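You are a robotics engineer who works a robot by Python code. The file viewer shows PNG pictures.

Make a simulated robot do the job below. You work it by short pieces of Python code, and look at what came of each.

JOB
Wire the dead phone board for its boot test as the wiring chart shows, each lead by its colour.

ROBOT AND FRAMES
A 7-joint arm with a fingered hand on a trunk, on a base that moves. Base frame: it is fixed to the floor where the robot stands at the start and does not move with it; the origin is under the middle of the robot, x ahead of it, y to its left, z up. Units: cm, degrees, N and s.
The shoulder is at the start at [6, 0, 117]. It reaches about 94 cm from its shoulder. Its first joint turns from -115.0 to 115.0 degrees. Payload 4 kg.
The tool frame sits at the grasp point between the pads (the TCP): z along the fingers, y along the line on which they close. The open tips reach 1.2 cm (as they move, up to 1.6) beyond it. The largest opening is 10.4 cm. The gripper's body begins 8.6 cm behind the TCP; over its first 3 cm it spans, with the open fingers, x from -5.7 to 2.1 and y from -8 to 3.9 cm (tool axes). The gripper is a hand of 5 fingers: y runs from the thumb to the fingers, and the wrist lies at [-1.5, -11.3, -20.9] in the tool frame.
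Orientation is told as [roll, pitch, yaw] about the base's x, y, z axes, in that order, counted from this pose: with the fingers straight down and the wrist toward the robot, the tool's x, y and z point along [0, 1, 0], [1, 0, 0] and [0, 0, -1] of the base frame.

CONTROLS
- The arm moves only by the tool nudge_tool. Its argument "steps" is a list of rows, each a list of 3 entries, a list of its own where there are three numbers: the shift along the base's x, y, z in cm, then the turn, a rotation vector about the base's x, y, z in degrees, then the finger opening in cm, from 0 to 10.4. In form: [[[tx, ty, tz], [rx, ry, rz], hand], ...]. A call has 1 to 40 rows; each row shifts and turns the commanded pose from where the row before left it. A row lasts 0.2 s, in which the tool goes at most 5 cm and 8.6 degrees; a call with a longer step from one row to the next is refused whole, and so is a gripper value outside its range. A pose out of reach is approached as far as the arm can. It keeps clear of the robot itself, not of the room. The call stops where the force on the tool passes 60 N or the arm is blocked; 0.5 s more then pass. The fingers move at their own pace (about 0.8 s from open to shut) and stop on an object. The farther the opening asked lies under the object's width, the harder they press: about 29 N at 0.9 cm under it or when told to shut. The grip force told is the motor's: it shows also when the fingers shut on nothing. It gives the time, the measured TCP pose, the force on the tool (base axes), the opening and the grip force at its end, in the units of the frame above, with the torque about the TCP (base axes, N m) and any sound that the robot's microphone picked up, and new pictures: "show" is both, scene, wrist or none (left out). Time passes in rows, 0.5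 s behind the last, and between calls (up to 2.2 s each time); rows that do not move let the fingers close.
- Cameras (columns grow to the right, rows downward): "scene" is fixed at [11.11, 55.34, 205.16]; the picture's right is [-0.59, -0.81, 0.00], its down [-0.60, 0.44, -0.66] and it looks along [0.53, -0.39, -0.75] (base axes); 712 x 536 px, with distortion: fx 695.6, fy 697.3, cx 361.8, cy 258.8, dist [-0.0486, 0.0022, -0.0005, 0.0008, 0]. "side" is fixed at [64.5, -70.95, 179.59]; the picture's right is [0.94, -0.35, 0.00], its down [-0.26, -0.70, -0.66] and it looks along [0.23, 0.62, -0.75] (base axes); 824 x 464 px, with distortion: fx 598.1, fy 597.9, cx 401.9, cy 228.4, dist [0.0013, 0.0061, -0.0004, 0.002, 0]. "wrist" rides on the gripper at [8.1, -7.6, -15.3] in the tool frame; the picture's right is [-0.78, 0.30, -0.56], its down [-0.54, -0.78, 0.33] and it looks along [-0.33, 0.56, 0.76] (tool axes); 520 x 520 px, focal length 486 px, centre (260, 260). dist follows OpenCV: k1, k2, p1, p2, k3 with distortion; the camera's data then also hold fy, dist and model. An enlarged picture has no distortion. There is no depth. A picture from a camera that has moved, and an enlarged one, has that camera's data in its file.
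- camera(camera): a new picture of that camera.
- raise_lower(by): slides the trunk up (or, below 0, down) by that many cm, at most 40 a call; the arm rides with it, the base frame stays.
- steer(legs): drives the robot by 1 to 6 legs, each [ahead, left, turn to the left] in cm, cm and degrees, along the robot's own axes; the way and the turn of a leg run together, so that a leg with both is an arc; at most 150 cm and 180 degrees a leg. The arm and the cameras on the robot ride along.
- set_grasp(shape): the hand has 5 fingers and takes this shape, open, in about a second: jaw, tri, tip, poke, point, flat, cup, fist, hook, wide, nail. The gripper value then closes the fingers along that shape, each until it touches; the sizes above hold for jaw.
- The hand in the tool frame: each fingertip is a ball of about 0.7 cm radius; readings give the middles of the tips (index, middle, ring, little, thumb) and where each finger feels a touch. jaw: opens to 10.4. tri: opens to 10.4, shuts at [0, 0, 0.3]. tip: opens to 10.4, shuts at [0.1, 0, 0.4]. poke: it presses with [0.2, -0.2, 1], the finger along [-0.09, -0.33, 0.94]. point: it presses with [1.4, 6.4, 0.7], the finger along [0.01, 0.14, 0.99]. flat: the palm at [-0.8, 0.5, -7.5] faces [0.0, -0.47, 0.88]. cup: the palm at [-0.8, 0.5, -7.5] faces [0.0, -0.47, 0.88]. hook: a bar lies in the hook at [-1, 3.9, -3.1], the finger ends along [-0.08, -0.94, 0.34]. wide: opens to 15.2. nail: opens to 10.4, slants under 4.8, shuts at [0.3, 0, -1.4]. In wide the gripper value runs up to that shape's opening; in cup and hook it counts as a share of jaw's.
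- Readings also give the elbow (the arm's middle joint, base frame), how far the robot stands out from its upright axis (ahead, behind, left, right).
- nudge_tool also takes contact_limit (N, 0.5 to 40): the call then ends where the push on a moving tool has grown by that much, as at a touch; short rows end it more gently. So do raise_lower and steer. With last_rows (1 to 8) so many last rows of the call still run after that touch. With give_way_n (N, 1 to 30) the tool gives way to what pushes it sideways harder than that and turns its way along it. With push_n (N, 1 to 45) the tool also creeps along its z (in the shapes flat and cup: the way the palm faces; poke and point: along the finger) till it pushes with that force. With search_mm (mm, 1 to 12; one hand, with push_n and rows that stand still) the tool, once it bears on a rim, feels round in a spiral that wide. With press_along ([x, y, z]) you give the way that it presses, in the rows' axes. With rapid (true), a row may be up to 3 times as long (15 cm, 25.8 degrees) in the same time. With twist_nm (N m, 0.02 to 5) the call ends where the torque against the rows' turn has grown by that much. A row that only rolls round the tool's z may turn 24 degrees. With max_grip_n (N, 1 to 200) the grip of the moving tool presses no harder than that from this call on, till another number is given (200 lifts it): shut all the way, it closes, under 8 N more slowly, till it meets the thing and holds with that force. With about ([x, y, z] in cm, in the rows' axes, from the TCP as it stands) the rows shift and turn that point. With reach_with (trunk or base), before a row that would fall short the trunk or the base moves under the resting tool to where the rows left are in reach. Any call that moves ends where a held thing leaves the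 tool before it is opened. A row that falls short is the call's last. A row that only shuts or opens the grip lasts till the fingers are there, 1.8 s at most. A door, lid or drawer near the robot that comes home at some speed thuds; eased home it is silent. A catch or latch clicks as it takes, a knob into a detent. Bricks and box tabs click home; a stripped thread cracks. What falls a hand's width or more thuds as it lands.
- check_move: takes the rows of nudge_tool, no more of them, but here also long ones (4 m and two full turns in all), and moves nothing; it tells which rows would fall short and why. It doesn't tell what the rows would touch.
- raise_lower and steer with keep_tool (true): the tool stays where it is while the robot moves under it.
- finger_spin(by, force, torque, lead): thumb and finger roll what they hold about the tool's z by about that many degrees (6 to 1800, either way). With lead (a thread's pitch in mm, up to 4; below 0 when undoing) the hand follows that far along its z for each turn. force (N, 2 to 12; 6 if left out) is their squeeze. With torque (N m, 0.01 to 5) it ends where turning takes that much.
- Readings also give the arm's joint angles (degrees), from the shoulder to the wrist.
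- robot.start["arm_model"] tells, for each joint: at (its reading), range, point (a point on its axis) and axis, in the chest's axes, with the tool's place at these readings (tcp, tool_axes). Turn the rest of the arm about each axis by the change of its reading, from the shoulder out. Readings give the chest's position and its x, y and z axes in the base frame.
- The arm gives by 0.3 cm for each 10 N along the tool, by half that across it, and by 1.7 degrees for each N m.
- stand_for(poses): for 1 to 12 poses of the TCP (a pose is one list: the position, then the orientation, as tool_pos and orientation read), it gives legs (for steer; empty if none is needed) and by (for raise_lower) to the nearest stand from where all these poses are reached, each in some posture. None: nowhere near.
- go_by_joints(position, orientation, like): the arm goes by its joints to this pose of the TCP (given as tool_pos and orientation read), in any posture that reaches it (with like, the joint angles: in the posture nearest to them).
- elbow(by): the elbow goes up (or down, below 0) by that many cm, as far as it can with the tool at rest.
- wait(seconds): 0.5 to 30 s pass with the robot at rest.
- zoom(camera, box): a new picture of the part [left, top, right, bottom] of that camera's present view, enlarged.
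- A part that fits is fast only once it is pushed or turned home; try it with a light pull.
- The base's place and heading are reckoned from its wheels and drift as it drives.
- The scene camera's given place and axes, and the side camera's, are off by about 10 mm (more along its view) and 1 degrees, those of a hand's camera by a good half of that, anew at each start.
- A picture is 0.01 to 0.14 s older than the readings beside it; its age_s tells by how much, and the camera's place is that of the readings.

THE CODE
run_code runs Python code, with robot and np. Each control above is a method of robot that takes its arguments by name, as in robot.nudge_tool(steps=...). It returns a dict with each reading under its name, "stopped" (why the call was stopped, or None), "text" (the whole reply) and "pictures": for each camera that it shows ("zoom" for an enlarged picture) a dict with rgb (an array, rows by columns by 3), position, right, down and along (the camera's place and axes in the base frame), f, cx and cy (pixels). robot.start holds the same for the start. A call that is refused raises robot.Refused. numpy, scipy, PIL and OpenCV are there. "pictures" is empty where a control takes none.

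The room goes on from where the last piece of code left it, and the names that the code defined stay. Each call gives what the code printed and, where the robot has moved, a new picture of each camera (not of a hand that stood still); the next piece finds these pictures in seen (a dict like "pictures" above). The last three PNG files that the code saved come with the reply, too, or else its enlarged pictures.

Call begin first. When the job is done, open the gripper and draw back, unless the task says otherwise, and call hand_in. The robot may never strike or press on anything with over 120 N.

Request:
begin()

```text
The code runs in /workdir/runs/start0.
time_s: 0.0
tool_pos: [48.01, 2.95, 115.45]
orientation: [0.0, 0.0, 0.0]
wrist_force: [0.1, 0.6, 0.6]
torque: [0.0, 0.02, -0.01]
finger_gap: 10.34
gripper_force: 0.0
shape: jaw
fingertips: [[0.58, 5.78, 0.31], [-1.12, 5.83, 0.45], [-2.76, 5.87, -0.01], [-4.29, 5.71, -1.91], [0.02, -5.91, 0.18]]
joint angles: [-9.0, -1.4, -6.1, 117.7, -4.1, 26.7, 5.9]
elbow: [5.19, 0.04, 151.69]
trunk travel left (down, up): [-75.0, 24.0]
robot x, y, heading: [0.28, -0.17, -0.2]
stands out: [55.5, 27.6, 27.6, 27.6]
chest position: [0.14, 0.22, 116.93]
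chest axes: [[1.0, 0.0, -0.0007], [0.0, 1.0, -0.0007], [0.0007, 0.0007, 1.0]]
at 0 s; pictures: scene, wrist, side
```

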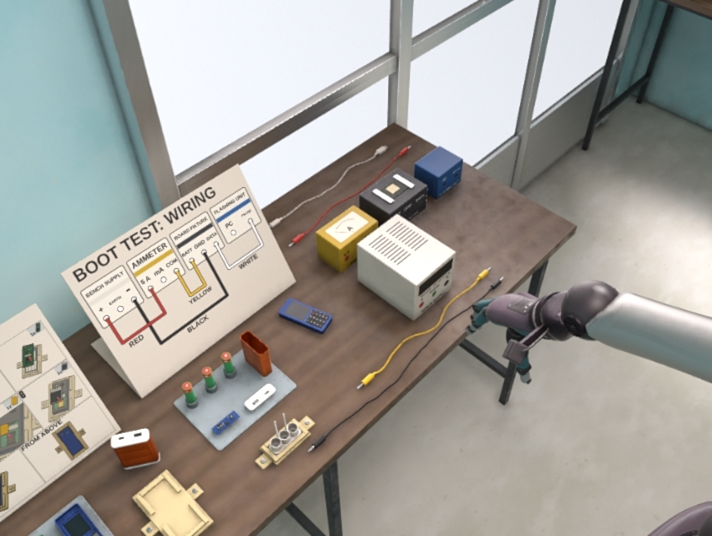

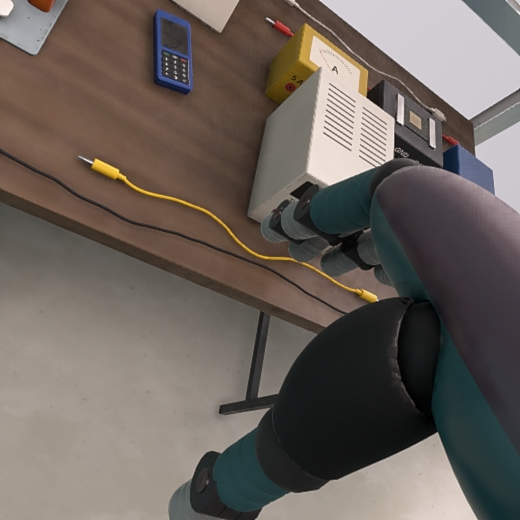

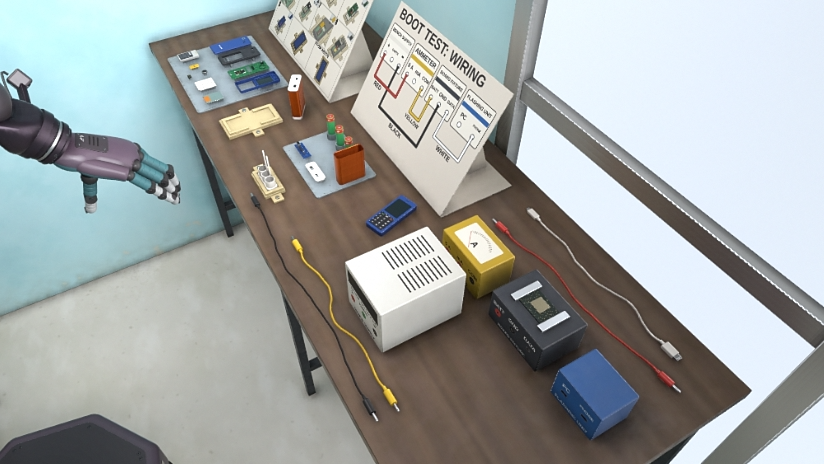

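```python
from PIL import Image
import json
def save(p,name):
    Image.fromarray(np.asarray(p['rgb']).astype(np.uint8)).save(name)
print({k:v for k,v in robot.start.items() if k not in('pictures','text')})
r=robot.zoom(camera='scene',box=[55,155,305,385]); save(r['pictures']['zoom'],'z1.png'); print({k:v for k,v in r['pictures']['zoom'].items() if k!='rgb'}, r['pictures']['zoom']['rgb'].shape)
r=robot.zoom(camera='side',box=[330,200,700,450]); save(r['pictures']['zoom'],'z2.png')
r=robot.zoom(camera='scene',box=[300,130,520,340]); save(r['pictures']['zoom'],'z3.png')
```

```text
{'stopped': None, 'time_s': 0.0, 'tool_pos': [48.01, 2.95, 115.45], 'orientation': [0.0, 0.0, 0.0], 'wrist_force': [0.1, 0.6, 0.6], 'torque': [0.0, 0.02, -0.01], 'finger_gap': 10.34, 'gripper_force': 0.0, 'shape': 'jaw', 'fingertips': [[0.58, 5.78, 0.31], [-1.12, 5.83, 0.45], [-2.76, 5.87, -0.01], [-4.29, 5.71, -1.91], [0.02, -5.91, 0.18]], 'joint angles': [-9.0, -1.4, -6.1, 117.7, -4.1, 26.7, 5.9], 'elbow': [5.19, 0.04, 151.69], 'trunk travel left (down, up)': [-75.0, 24.0], 'robot x, y, heading': [0.28, -0.17, -0.2], 'stands out': [55.5, 27.6, 27.6, 27.6], 'chest position': [0.14, 0.22, 116.93], 'chest axes': [[1.0, 0.0, -0.0007], [0.0, 1.0, -0.0007], [0.0007, 0.0007, 1.0]], 'arm_model': {'at': [-8.97, -1.36, -6.08, 117.72, -4.09, 26.73, 5.88], 'range': [[-112.0, 112.0], [-18.0, 155.0], [-147.0, 147.0], [2.0, 152.0], [-164.0, 164.0], [-115.0, 115.0], [-172.0, 172.0]], 'point': [[5.92, -0.07, -9.98], [5.92, -0.08, 0.02], [5.66, -0.12, 10.51], [5.07, -0.23, 35.0], [15.09, 0.29, 30.04], [36.4, 1.4, 19.49], [40.61, 1.4, 13.9]], 'axis': [[0.0007, 0.0007, -1.0], [-0.1558, 0.9878, 0.0005], [-0.0242, -0.0044, 0.9997], [-0.0503, 0.9987, 0.0032], [0.8951, 0.0465, -0.4434], [-0.0818, 0.9948, -0.0608], [0.6024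, 0.0007, -0.7982]], 'slides': [False, False, False, False, False, False, False], 'tcp': [47.76, 2.91, -1.42], 'tool_axes': [[0.0, 1.0, 0.0009], [1.0, 0.0, 0.0008], [0.0008, 0.0009, -1.0]]}}
{'position': array([ 11.11,  55.34, 205.16]), 'right': array([-0.5933, -0.805 ,  0.    ]), 'down': array([-0.6032,  0.4445, -0.6622]), 'along': array([ 0.5331, -0.3929, -0.7493]), 'f': 1614.3, 'cx': 782.3, 'cy': 242.8, 'age_s': 0.018} (539, 712, 3)
at 0 s; pictures: z1.png, z2.png, z3.png
```

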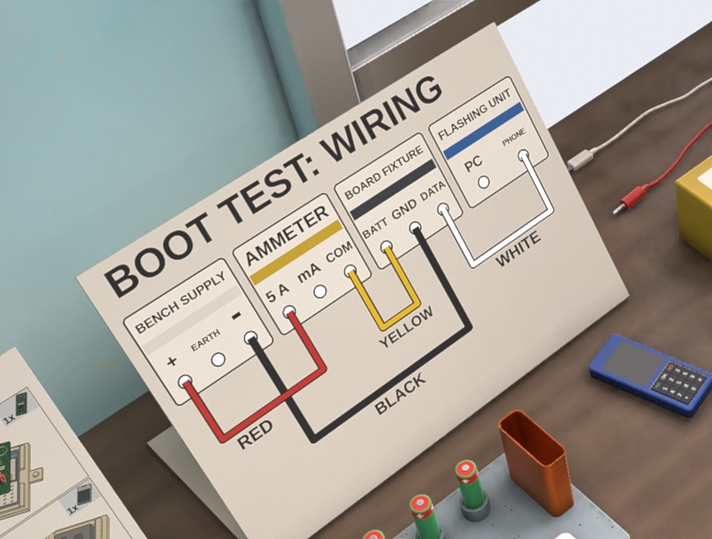

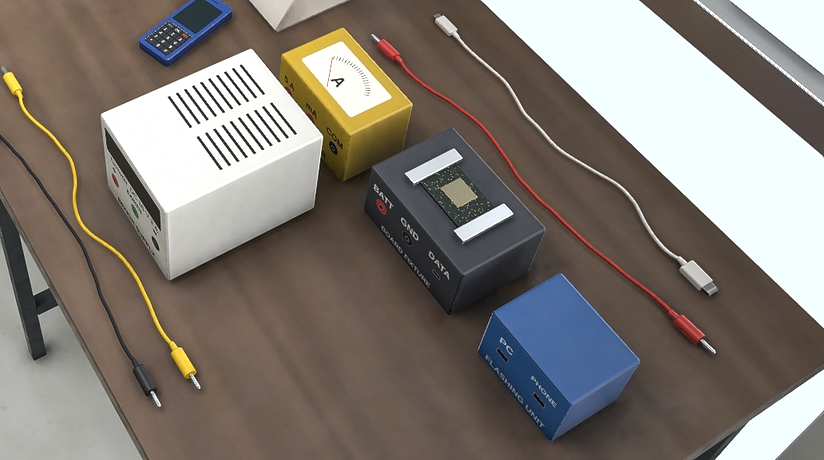

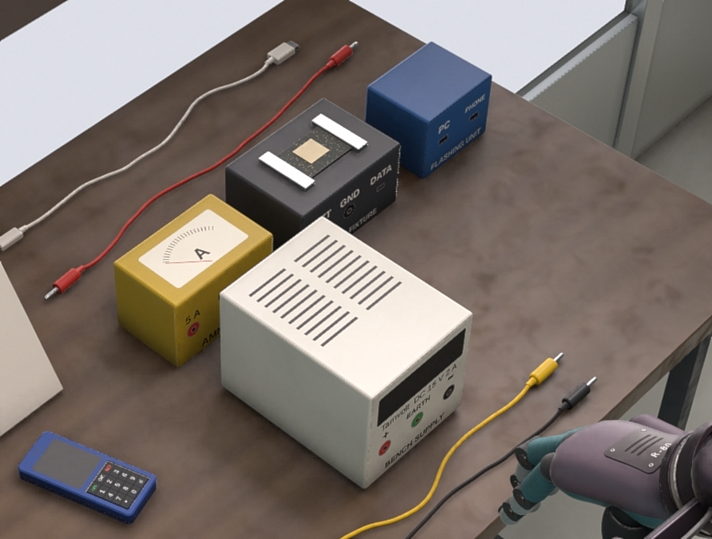

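```python
import cv2
def ray(p,u,v):
    f=p['f']; fy=p.get('fy',f)
    x=(u-p['cx'])/f; y=(v-p['cy'])/fy
    if 'dist' in p and p['dist'] is not None:
        K=np.array([[f,0,p['cx']],[0,fy,p['cy']],[0,0,1.]])
        x,y=cv2.undistortPoints(np.array([[[u,v]]],float),K,np.array(p['dist'],float))[0,0]
    d=x*np.array(p['right'])+y*np.array(p['down'])+np.array(p['along'])
    return np.array(p['position'],float),d/np.linalg.norm(d)
def tri(*obs):
    A=np.zeros((3,3));b=np.zeros(3);R=[]
    for p,u,v in obs:
        o,d=ray(p,u,v);M=np.eye(3)-np.outer(d,d);A+=M;b+=M@o;R.append((o,M))
    X=np.linalg.solve(A,b)
    return X.round(2),[round(float(np.linalg.norm(M@(X-o))),2) for o,M in R]
def onz(p,u,v,z):
    o,d=ray(p,u,v);return (o+d*(z-o[2])/d[2]).round(2)
def proj(p,X):
    X=np.array(X,float)-p['position'];z=X@p['along'];x=X@p['right']/z;y=X@p['down']/z
    if 'dist' in p and p['dist'] is not None:
        k1,k2,p1,p2,k3=p['dist'];r2=x*x+y*y;c=1+k1*r2+k2*r2*r2+k3*r2**3
        x,y=x*c+2*p1*x*y+p2*(r2+2*x*x),y*c+p1*(r2+2*y*y)+2*p2*x*y
    return np.array([p['f']*x+p['cx'],p.get('fy',p['f'])*y+p['cy']]).round(1)
def Z(cam,box,name):
    r=robot.zoom(camera=cam,box=box);p=r['pictures']['zoom'];save(p,name);return p
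Z1=Z('side',[430,205,600,320],'z1.png')
Z2=Z('scene',[305,190,465,325],'z2.png')
Z3=Z('side',[480,280,700,440],'z3.png')
print(robot.start['pictures']['side'].keys())
```

```text
dict_keys(['position', 'right', 'down', 'along', 'f', 'cx', 'cy', 'fy', 'dist', 'model', 'age_s', 'rgb'])
at 0 s; pictures: z1.png, z2.png, z3.png
```

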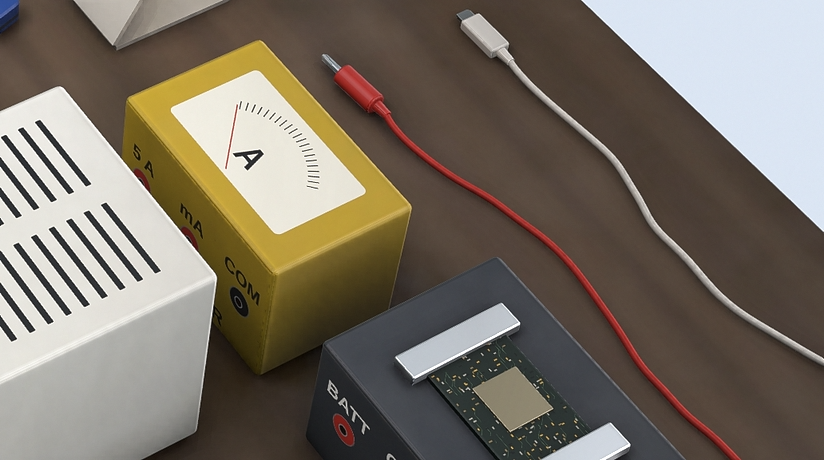

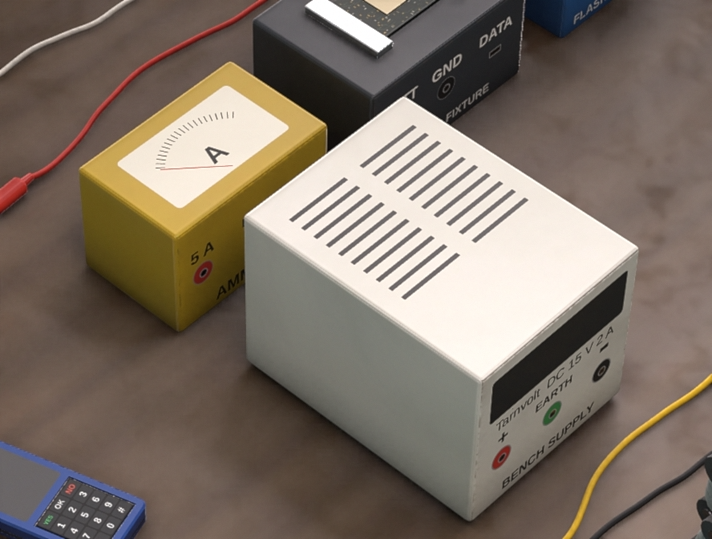

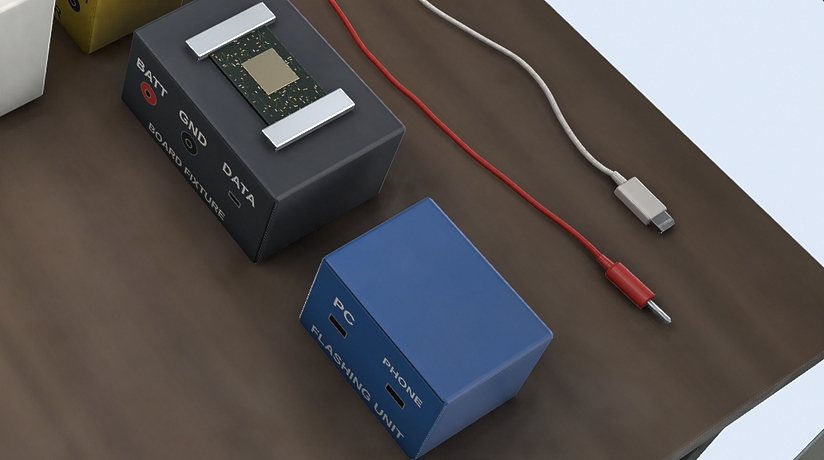

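```python
print('amm FL',tri((Z1,126,97),(Z2,176,236)))
print('amm BL',tri((Z1,261,40),(Z2,80,168)))
print('amm BR',tri((Z1,411,207),(Z2,232,62)))
print('amm FR',tri((Z1,274,274),(Z2,327,125)))
print('sup BL',tri((Z1,62,87),(Z2,245,216)))
print('sup BR',tri((Z1,216,277),(Z2,404,97)))
print('5A',tri((Z1,141,180),(Z2,203,272)))
print('GND',tri((Z3,189,143),(Z2,446,88)))
print('DATA',tri((Z3,235,199),(Z2,495,50)))
S=robot.start['pictures']
Z4=Z('side',[230,180,450,430],'z1.png')
Z5=Z('scene',[290,250,520,460],'z2.png')
Z6=Z('scene',[260,125,480,260],'z3.png')
```

```text
amm FL (array([97.84, -1.8 , 92.07]), [0.95, 0.95])
amm BL (array([105.58,  -0.56,  91.89]), [1.05, 1.05])
amm BR (array([107.63, -12.61,  91.76]), [1.12, 1.12])
amm FR (array([100.04, -13.89,  91.76]), [1.02, 1.02])
sup BL (array([93.67, -3.49, 96.22]), [0.94, 0.94])
sup BR (array([ 95.83, -16.  ,  96.11]), [0.99, 0.99])
5A (array([98.06, -3.64, 87.68]), [1.01, 1.01])
GND (array([101.78, -24.3 ,  87.26]), [1.05, 1.05])
DATA (array([102.58, -28.79,  87.25]), [1.06, 1.06])
at 0 s; pictures: z1.png, z2.png, z3.png
```

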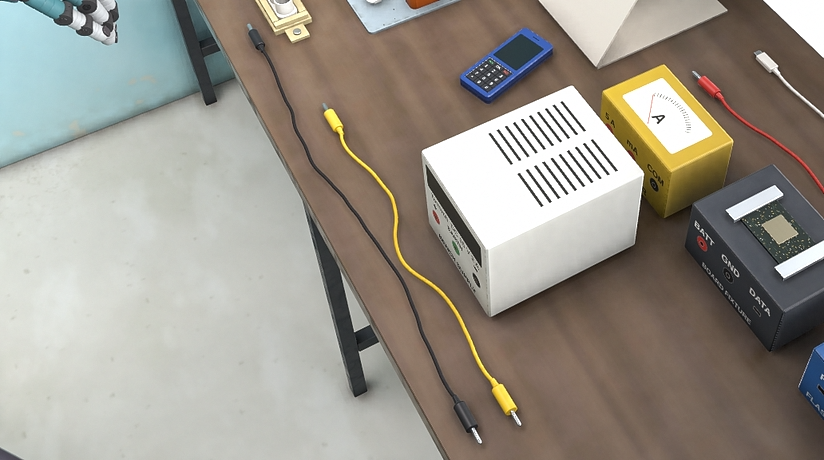

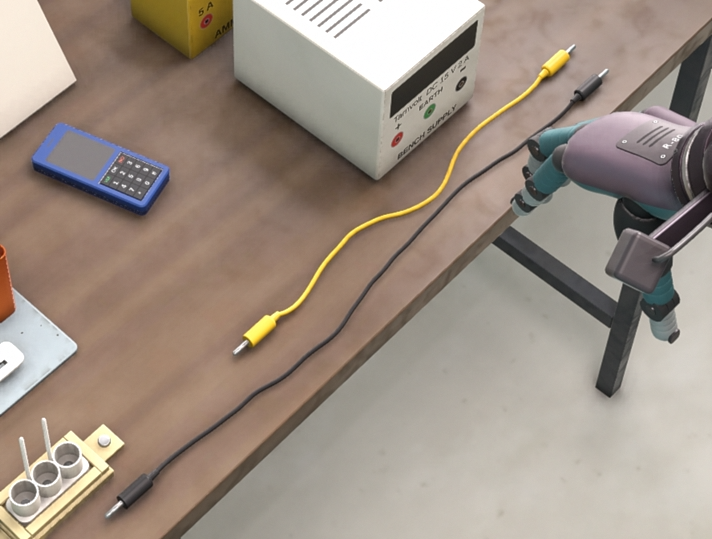

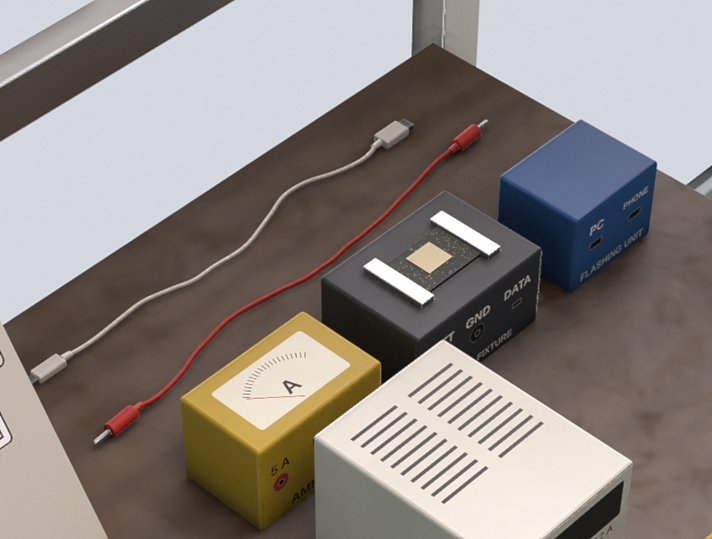

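```python
print('sup FL top',tri((Z4,422,151),(Z2,482,380)))
print('sup FR top',tri((Z4,489,247),(Z2,638,247)))
print('plus',tri((Z4,435,217),(Z2,501,457)))
print('minus',tri((Z4,476,281),(Z2,601,370)))
print('yel L tip',tri((Z4,324,103),(Z5,235,352)),'rear',tri((Z4,338,128),(Z5,274,319)))
print('yel R tip',tri((Z4,520,425),(Z5,574,46)),'rear',tri((Z4,499,388),(Z5,546,71)))
print('blk L tip',tri((Z4,248,24),(Z5,107,516)),'rear',tri((Z4,260,47),(Z5,148,479)))
print('blk R tip',tri((Z4,480,443),(Z5,607,70)),'rear',tri((Z4,460,405),(Z5,579,95)))
print('red L tip',tri((Z1,324,56),(Z6,96,442)),'rear',tri((Z1,376,104),(Z6,135,409)))
print('red R tip',tri((Z3,670,322),(Z6,487,121)),'rear',tri((Z3,612,269),(Z6,456,146)))
print('wht L rear',tri((Z1,501,50),(Z6,63,359)))
print('wht R tip',tri((Z3,668,226),(Z6,411,122)),'rear',tri((Z3,625,185),(Z6,380,141)))
print('PC',tri((Z3,338,325),(Z6,596,243)),'PHONE',tri((Z3,395,396),(Z6,633,213)))
print('table BR',tri((S['side'],750,391),(S['scene'],394,123)))
for uv in [(577,228),(470,335),(330,462),(250,536)]: print('edge',onz(S['scene'],*uv,83))
for uv in [(149,43),(280,290),(376,463)]: print('edge side',onz(S['side'],*uv,83))
print('leg foot',tri((S['side'],310,393),(S['scene'],503,403)))
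print('chart corner',tri((S['side'],441,216),(S['scene'],297,288)), 'top',tri((S['side'],513,94),(S['scene'],241,164)))
```

```text
sup FL top (array([77.06, -6.29, 96.43]), [0.8, 0.8])
sup FR top (array([ 79.45, -18.79,  96.24]), [0.93, 0.93])
plus (array([77.22, -8.38, 88.23]), [0.75, 0.75])
minus (array([ 78.74, -16.73,  88.01]), [0.77, 0.77])
yel L tip (array([70.48, 13.28, 84.89]), [0.77, 0.77]) rear (array([71.06,  9.07, 84.95]), [0.8, 0.8])
yel R tip (array([ 78.29, -30.18,  84.07]), [0.8, 0.8]) rear (array([ 77.65, -26.13,  84.1 ]), [0.84, 0.84])
blk L tip (array([64.84, 28.83, 84.98]), [0.68, 0.68]) rear (array([65.51, 24.73, 84.79]), [0.62, 0.62])
blk R tip (array([ 74.38, -30.53,  84.13]), [0.74, 0.74]) rear (array([ 73.77, -26.49,  84.21]), [0.78, 0.78])
red L tip (array([111.82,   3.27,  84.35]), [1.11, 1.11]) rear (array([112.85,  -0.82,  84.42]), [1.1, 1.1])
red R tip (array([124.22, -43.58,  83.64]), [1.31, 1.31]) rear (array([123.18, -39.45,  83.61]), [1.26, 1.26])
wht L rear (array([120.97,   0.51,  84.06]), [1.23, 1.23])
wht R tip (array([127.96, -38.29,  83.77]), [1.4, 1.4]) rear (array([127.56, -34.8 ,  83.54]), [1.27, 1.27])
PC (array([104.22, -38.09,  87.1 ]), [1.12, 1.12]) PHONE (array([105.17, -42.85,  86.94]), [1.05, 1.05])
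table BR (array([136.13, -47.22,  82.69]), [1.39, 1.39])
edge [ 74.83 -57.09  83.  ]
edge [ 66.8  -14.47  83.  ]
edge [60.81 26.11 83.  ]
edge [57.71 45.27 83.  ]
edge side [ 48.85 104.66  83.  ]
edge side [65.81  2.42 83.  ]
edge side [ 72.81 -36.31  83.  ]
leg foot (array([ 60.9 , -15.3 ,  68.25]), [5.5, 5.5])
chart corner (array([101.51,   8.45,  83.29]), [1.73, 1.73]) top (array([116.  ,  10.16, 110.64]), [1.25, 1.25])
at 0 s; pictures: none, as the robot has not moved
```

```python
def T(p):
    c,s=np.cos(np.radians(10)),np.sin(np.radians(10)); return np.array([c*p[0]+s*p[1],-s*p[0]+c*p[1],p[2]]).round(1)
print('leg',T(onz(S['scene'],503,403,0)),T(onz(S['side'],310,393,0)),T(onz(S['side'],229,236,0)),T(onz(S['wrist'],221,410,0)))
def brief(r):
    print({k:r.get(k) for k in ('stopped','tool_pos','orientation','wrist_force','torque','finger_gap','gripper_force')})
def montage(ps,name,cols=2,h=None):
    ims=[np.asarray(p['rgb'] if isinstance(p,dict) else p).astype(np.uint8) for p in ps]
    H=max(i.shape[0] for i in ims);W=max(i.shape[1] for i in ims)
    rows=(len(ims)+cols-1)//cols
    M=np.zeros((rows*H,cols*W,3),np.uint8)
    for k,i in enumerate(ims): M[(k//cols)*H:(k//cols)*H+i.shape[0],(k%cols)*W:(k%cols)*W+i.shape[1]]=i
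    Image.fromarray(M).save(name)
for n,sh in enumerate(['tri','tip','nail']):
    r=robot.set_grasp(shape=sh); print(sh,r['fingertips'])
    for g in (3,1.2):
        r=robot.nudge_tool(steps=[[[0,0,0],[0,0,0],g]]*2); print(g,r['finger_gap'],r['fingertips'])
    a=robot.zoom(camera='side',box=[20,80,220,230])['pictures']['zoom']
    b=robot.zoom(camera='scene',box=[440,270,600,390])['pictures']['zoom']
    c=robot.camera(camera='wrist')['pictures']['wrist']
    montage([a,b,c],f'z{n+1}.png',cols=2)
```

```text
leg [ 67.3 -64.8   0. ] [69.9 10.   0. ] [69.9 87.5  0. ] [ 72.  -65.1   0. ]
tri [[0.8, 5.86, 0.3], [-0.95, 5.88, 0.41], [-2.45, -0.82, -5.0], [-3.62, -1.09, -5.54], [0.02, -5.91, 0.18]]
3 2.83 [[0.81, 2.23, 0.41], [-0.72, 2.29, 0.4], [-2.54, -0.77, -5.51], [-3.6, -0.75, -6.26], [0.0, -2.21, 0.33]]
1.2 1.23 [[0.86, 1.25, 0.41], [-0.88, 1.28, 0.38], [-2.53, -0.67, -5.64], [-3.59, -0.82, -6.27], [0.04, -1.36, 0.28]]
tip [[0.08, 5.89, 0.31], [-0.9, -0.36, -4.68], [-2.53, -0.67, -5.64], [-3.73, -0.79, -6.28], [-0.06, -5.79, 0.17]]
3 2.87 [[0.02, 2.12, 0.4], [-0.76, -0.34, -4.87], [-2.48, -0.66, -5.44], [-3.67, -0.73, -6.22], [-0.04, -2.17, 0.31]]
1.2 0.96 [[0.03, 1.31, 0.49], [-0.91, -0.42, -4.65], [-2.49, -0.71, -5.6], [-3.7, -0.83, -6.15], [-0.02, -1.41, 0.31]]
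nail [[0.04, 5.79, 0.2], [-0.91, -0.42, -4.65], [-2.49, -0.71, -5.6], [-3.7, -0.83, -6.15], [-0.04, -5.78, 0.23]]
3 3.03 [[0.2, 2.24, -1.38], [-0.91, -0.42, -4.65], [-2.45, -0.66, -5.5], [-3.59, -0.8, -6.03], [0.16, -2.35, -1.51]]
1.2 1.21 [[0.3, 1.32, -1.41], [-0.91, -0.42, -4.65], [-2.45, -0.66, -5.5], [-3.65, -0.72, -6.24], [0.33, -1.41, -1.47]]
at 14 s; pictures: scene, wrist, side, z1.png, z2.png, z3.png
```

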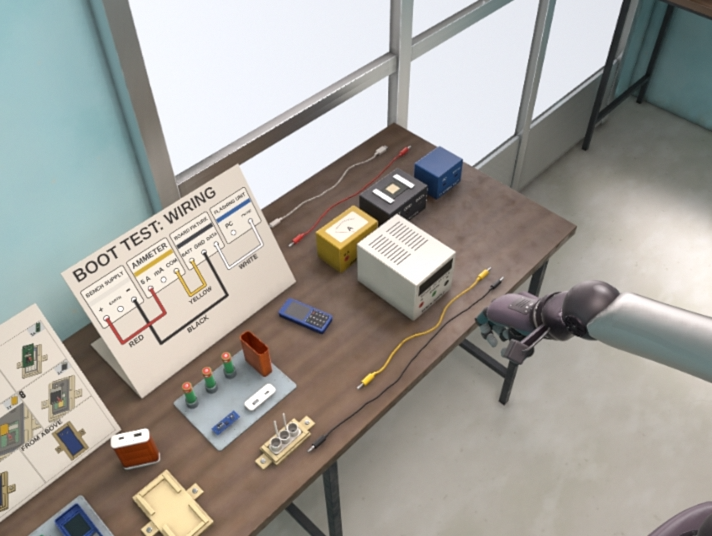

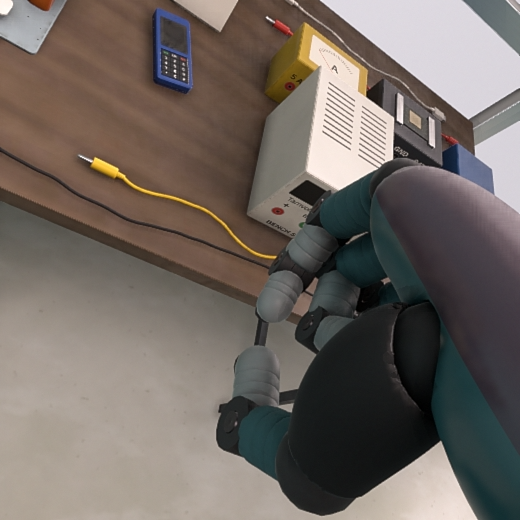

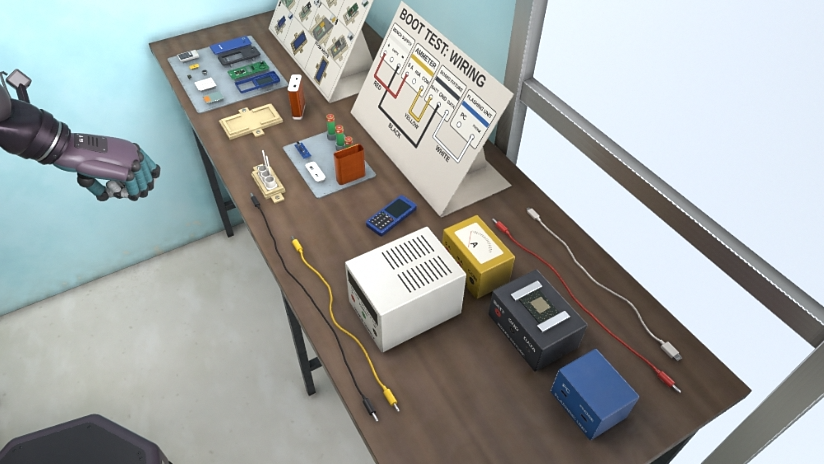

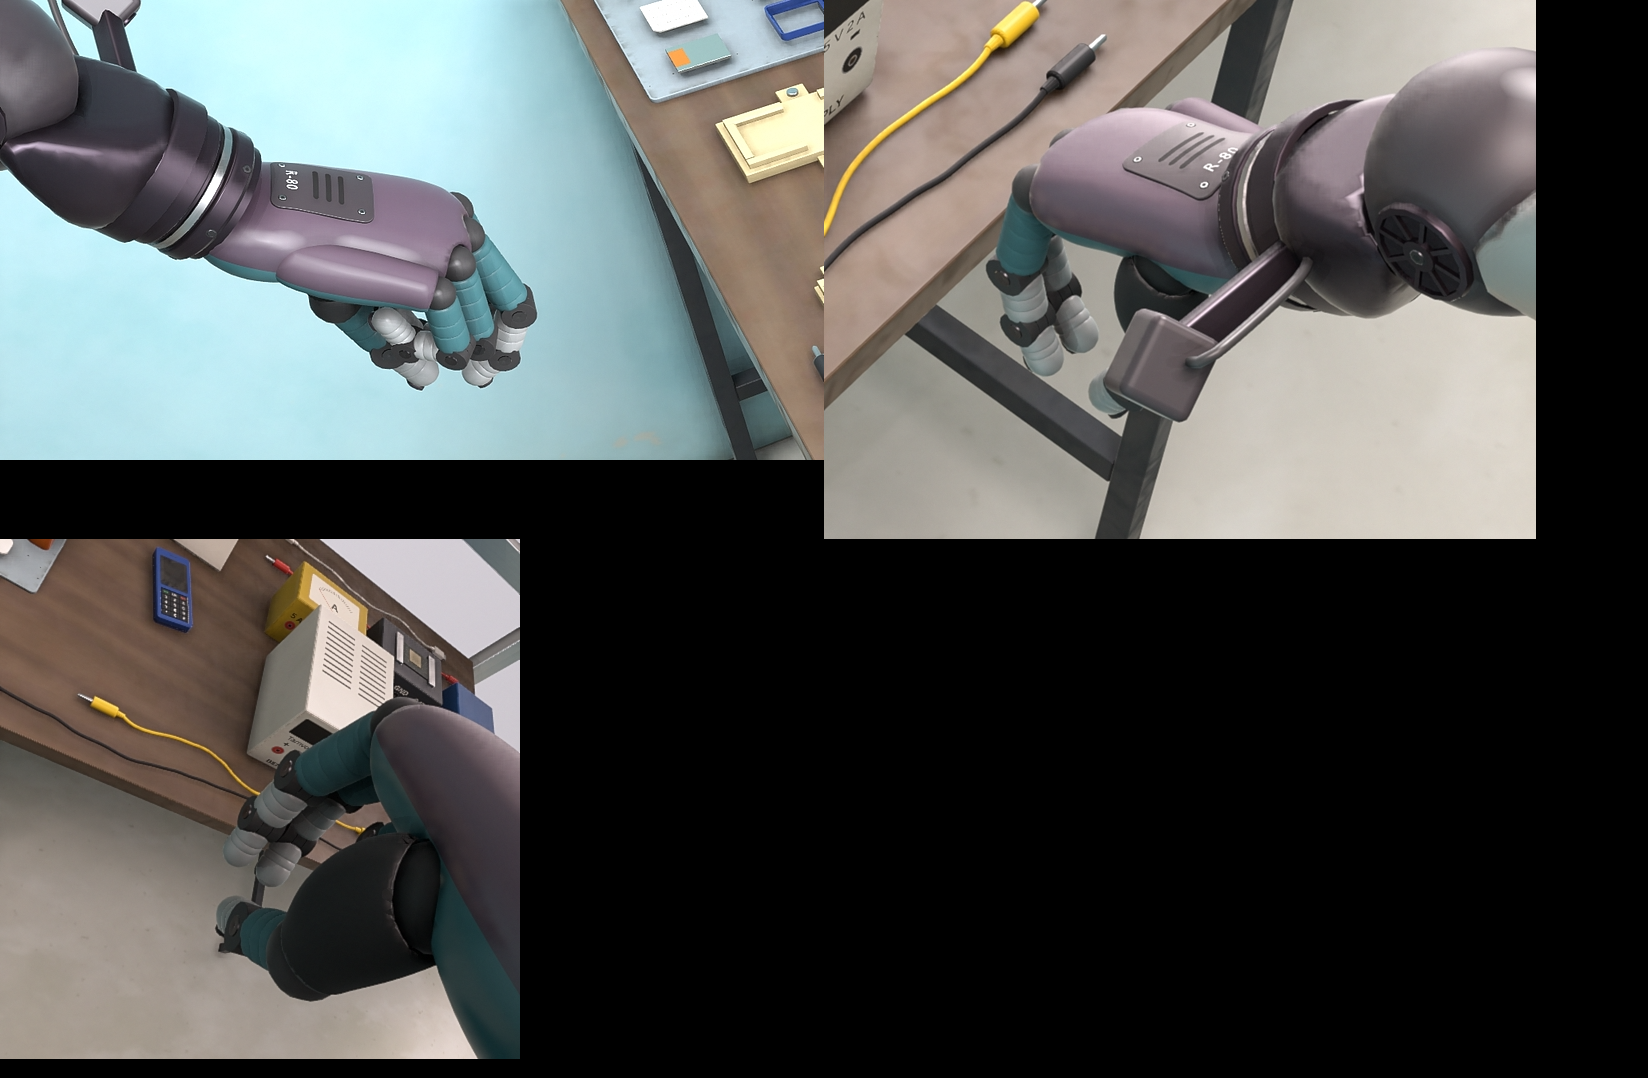

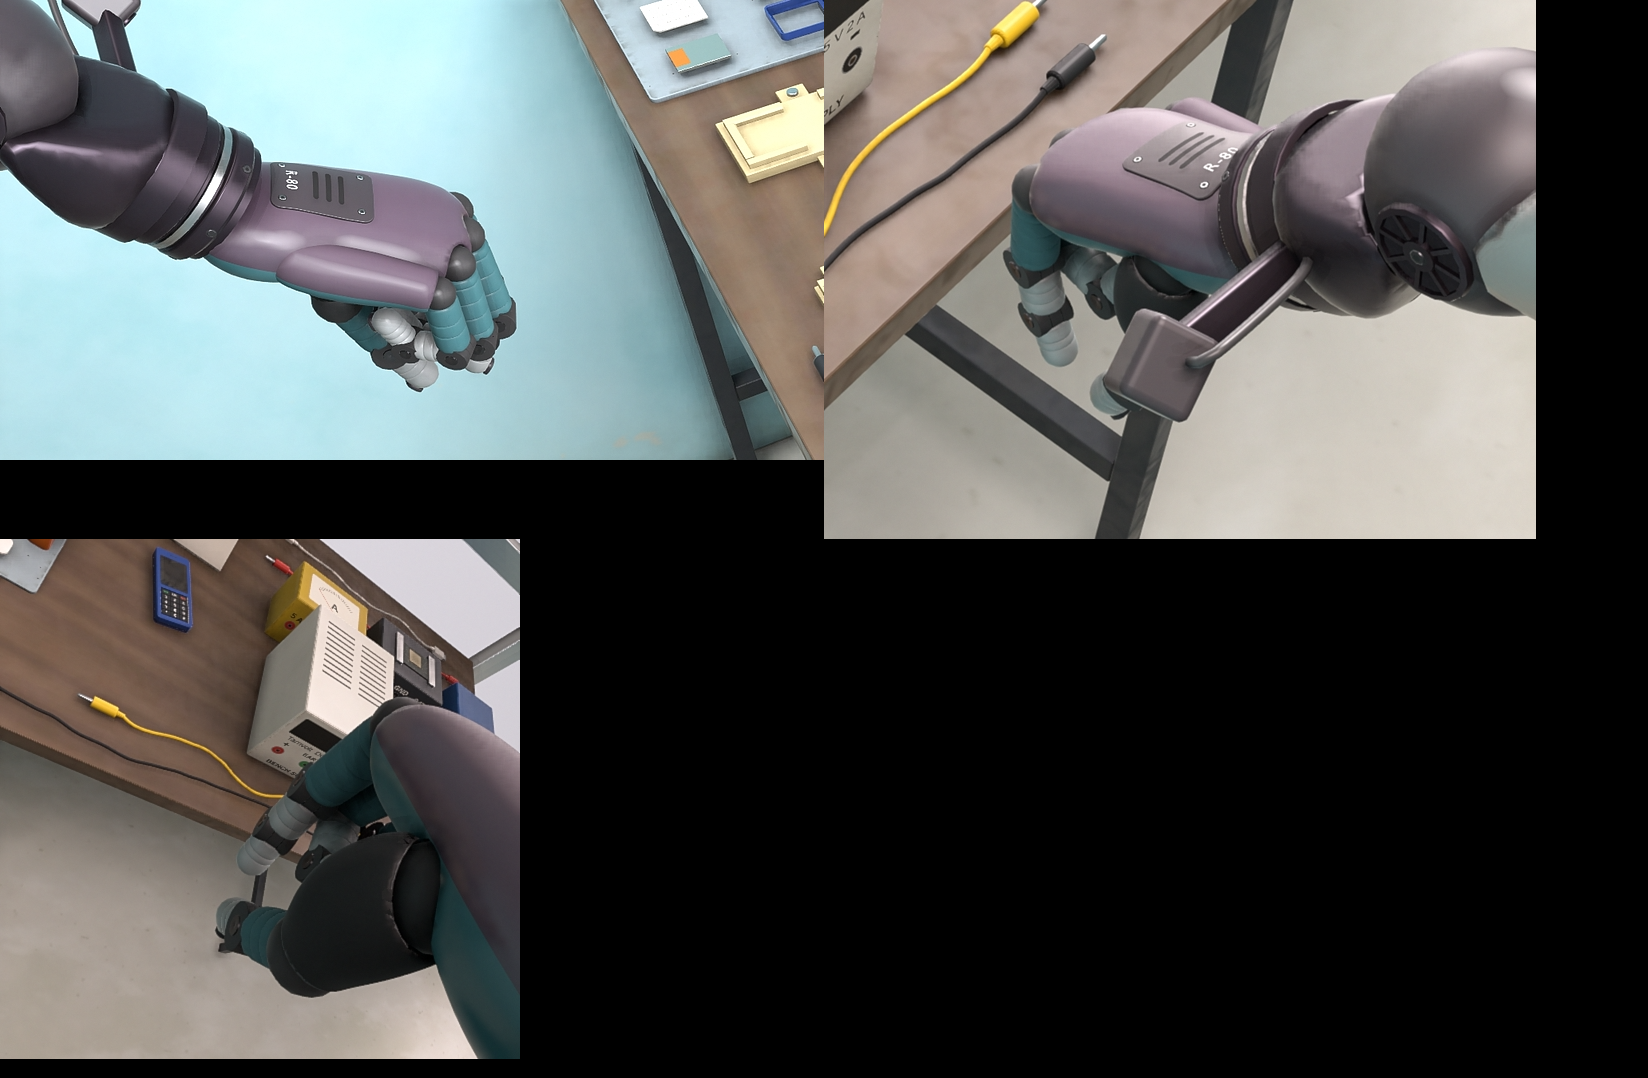

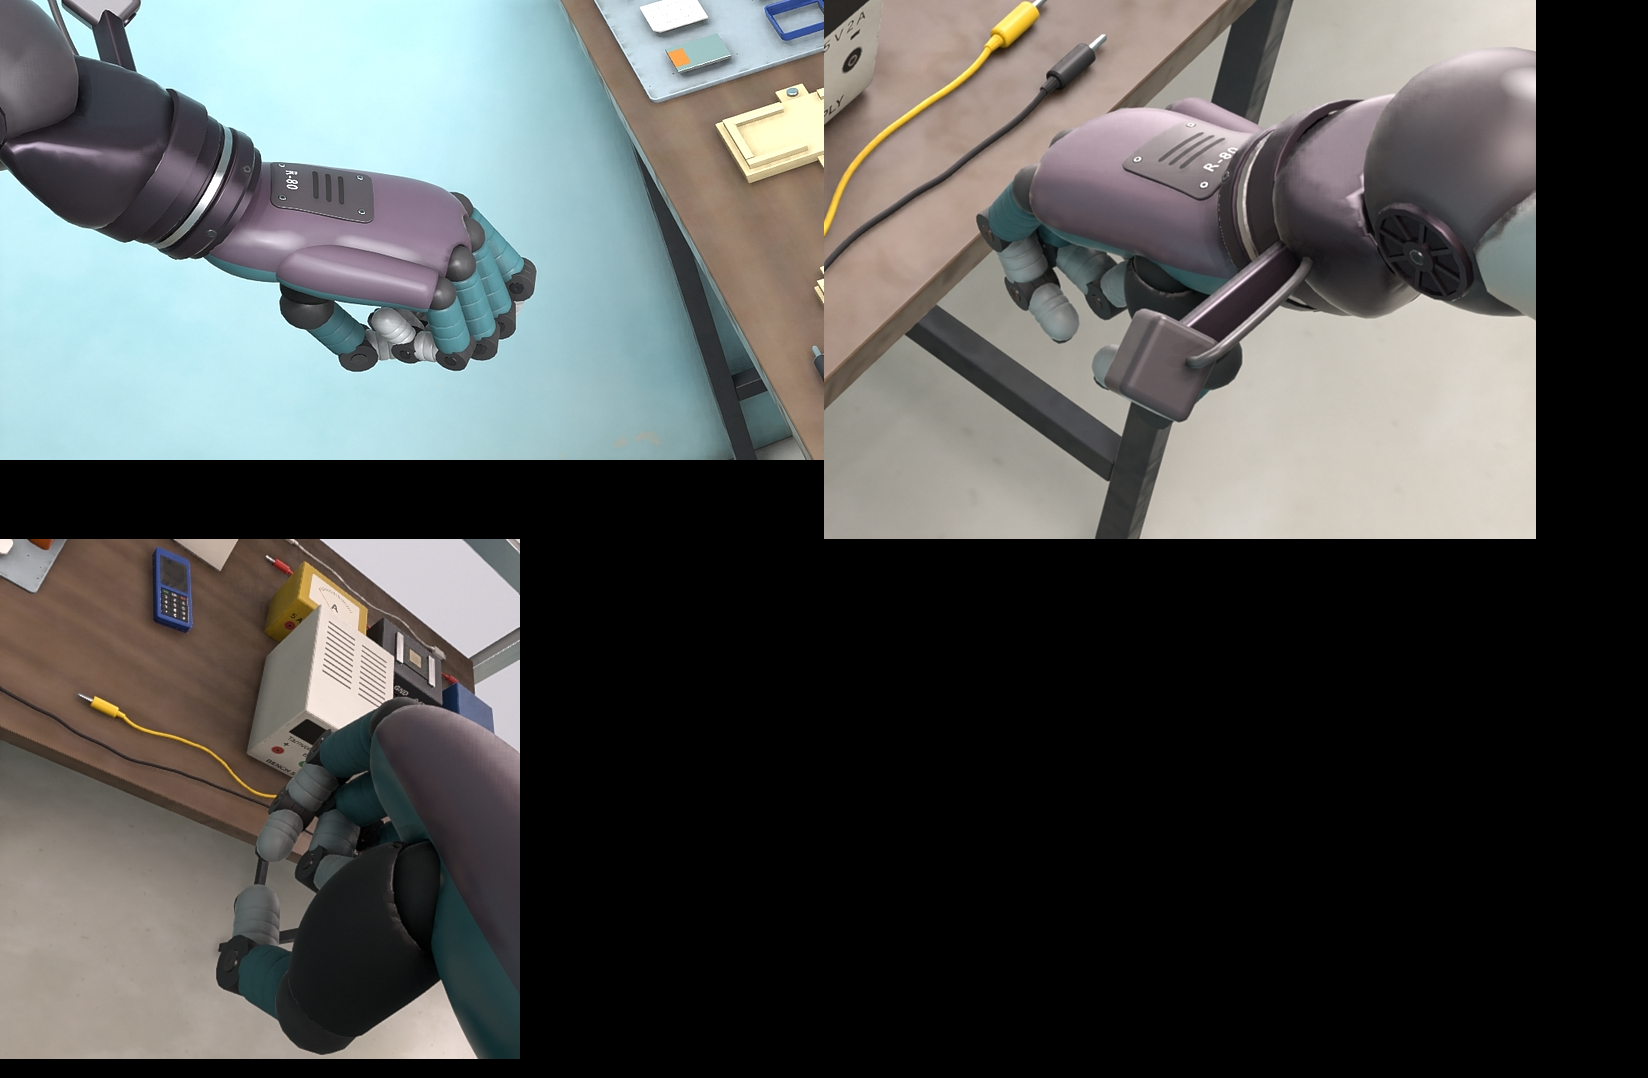

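```python
from scipy.spatial.transform import Rotation as Ro
R0=np.array([[0,1,0],[1,0,0],[0,0,-1.]]).T
st={'r':r,'g':1.2}
def Rof(o): return Ro.from_euler('xyz',o,degrees=True).as_matrix()@R0
def Oof(R): return Ro.from_matrix(R@R0.T).as_euler('xyz',degrees=True)
def cur(): return np.array(st['r']['tool_pos'],float),Rof(st['r']['orientation'])
def rows_to(p,R,g=None,step=3.0,ang=6.0,frm=None):
    p0,Rc=frm if frm is not None else cur()
    if g is None: g=st['g']
    d=np.array(p,float)-p0; rv=np.degrees(Ro.from_matrix(R@Rc.T).as_rotvec())
    n=int(max(1,np.ceil(np.linalg.norm(d)/step),np.ceil(np.linalg.norm(rv)/ang)))
    return [[list(map(float,d/n)),list(map(float,rv/n)),float(g)] for _ in range(n)]
def nudge(rows,**k):
    r=robot.nudge_tool(steps=rows,**k); st['r']=r; st['g']=rows[-1][2]; return r
def grip(g,n=2,**k): return nudge([[[0,0,0],[0,0,0],float(g)]]*n,**k)
def shape(s):
    r=robot.set_grasp(shape=s); st['r']=r; st['g']=10.4 if s!='wide' else 15.2; return r
shape('tri'); grip(3)
r=robot.steer(legs=[[25,-20,10]]); st['r']=r; print(r['text'])
```

```text
time_s: 19.3
tool_pos: [73.85, -7.04, 115.38]
orientation: [0.1, 0.2, 9.7]
wrist_force: [0.6, -0.1, -0.7]
torque: [0.03, 0.03, 0.04]
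finger_gap: 2.8
gripper_force: 0.0
shape: tri
fingertips: [[0.9, 2.22, 0.42], [-0.82, 2.14, 0.44], [-2.45, -0.66, -5.5], [-3.62, -0.73, -6.16], [-0.09, -2.34, 0.28]]
joint angles: [-8.9, -1.8, -6.2, 118.0, -4.0, 26.9, 5.6]
elbow: [31.88, -17.16, 152.07]
trunk travel left (down, up): [-75.0, 24.0]
robot x, y, heading: [27.31, -17.9, 9.8]
stands out: [54.0, 27.6, 27.6, 27.6]
chest position: [27.36, -17.95, 116.88]
chest axes: [[0.9856, 0.169, -0.0031], [-0.169, 0.9856, 0.0011], [0.0032, -0.0006, 1.0]]
at 19 s; pictures: scene, wrist, side
```

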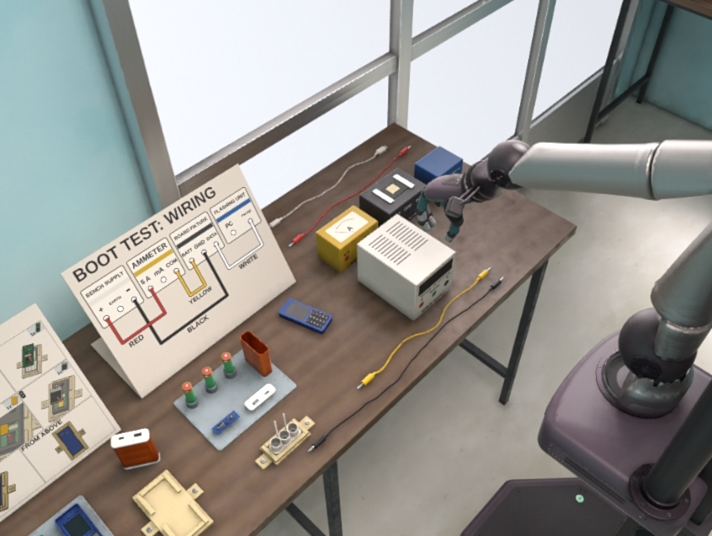

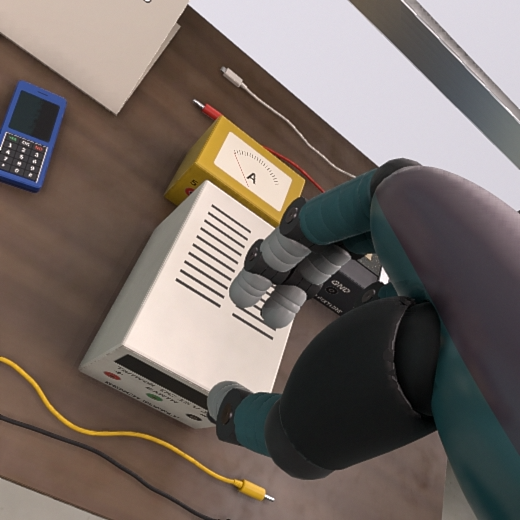

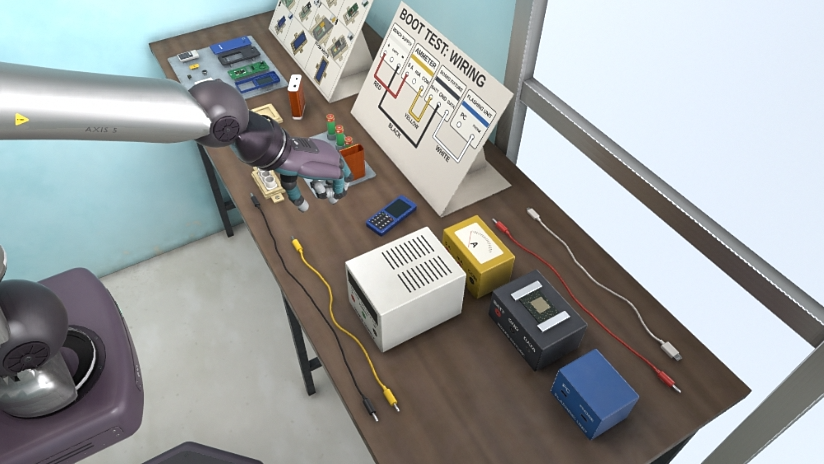

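```python
print(T(tri((seen['scene'],541,440),(seen['side'],85,269))[0]),tri((seen['scene'],541,440),(seen['side'],85,269)))
print(T(tri((seen['scene'],614,335),(seen['side'],138,415))[0]),tri((seen['scene'],614,335),(seen['side'],138,415)))
print(T([27.31,-17.9,0]))
a=Z('scene',[450,290,712,536],'z1.png'); b=Z('side',[0,230,330,464],'z2.png')
```

```text
[ 36.   -4.4 103.1] (array([ 36.25,   1.88, 103.07]), [0.67, 0.67])
[ 37.6 -32.4 101.2] (array([ 42.69, -25.33, 101.18]), [0.07, 0.07])
[ 23.8 -22.4   0. ]
at 19 s; pictures: z1.png, z2.png
```

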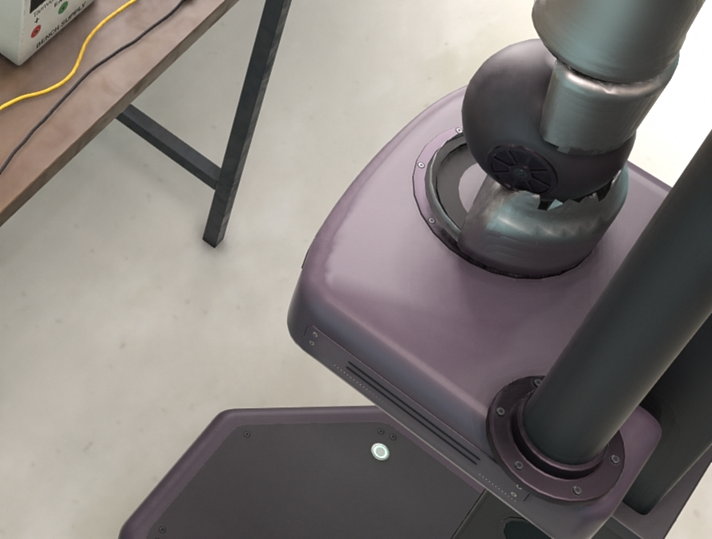

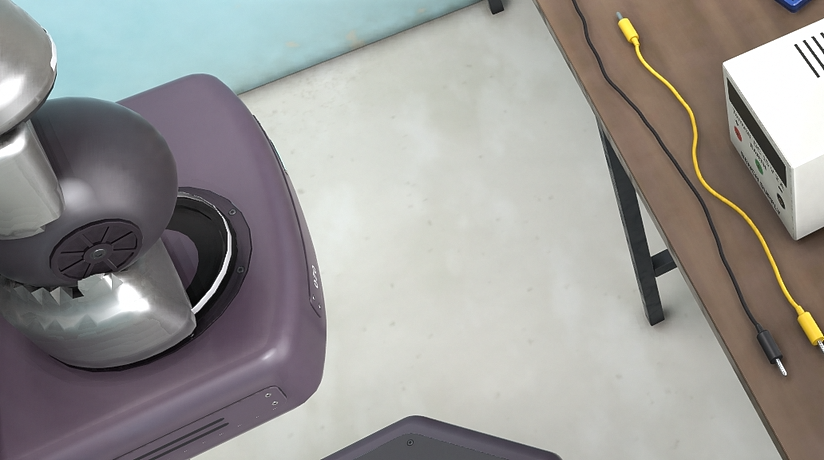

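```python
r=robot.steer(legs=[[15,-2,0]]); st['r']=r; print(r['text'])
```

```text
time_s: 21.1
tool_pos: [88.62, -6.25, 115.54]
orientation: [-0.1, 0.1, 9.8]
wrist_force: [0.1, 0.2, -0.1]
torque: [0.03, 0.0, 0.01]
finger_gap: 2.8
gripper_force: 0.0
shape: tri
fingertips: [[0.9, 2.22, 0.42], [-0.82, 2.14, 0.44], [-2.45, -0.66, -5.5], [-3.72, -0.86, -6.14], [-0.09, -2.34, 0.28]]
joint angles: [-8.9, -1.5, -6.2, 117.8, -4.0, 26.9, 5.6]
elbow: [46.65, -16.36, 152.05]
trunk travel left (down, up): [-75.0, 24.0]
robot x, y, heading: [41.64, -17.39, 9.9]
stands out: [53.9, 27.6, 27.6, 27.6]
chest position: [41.96, -17.2, 117.08]
chest axes: [[0.9855, 0.1695, -0.001], [-0.1695, 0.9855, -0.0007], [0.0009, 0.0008, 1.0]]
at 21 s; pictures: scene, wrist, side
```

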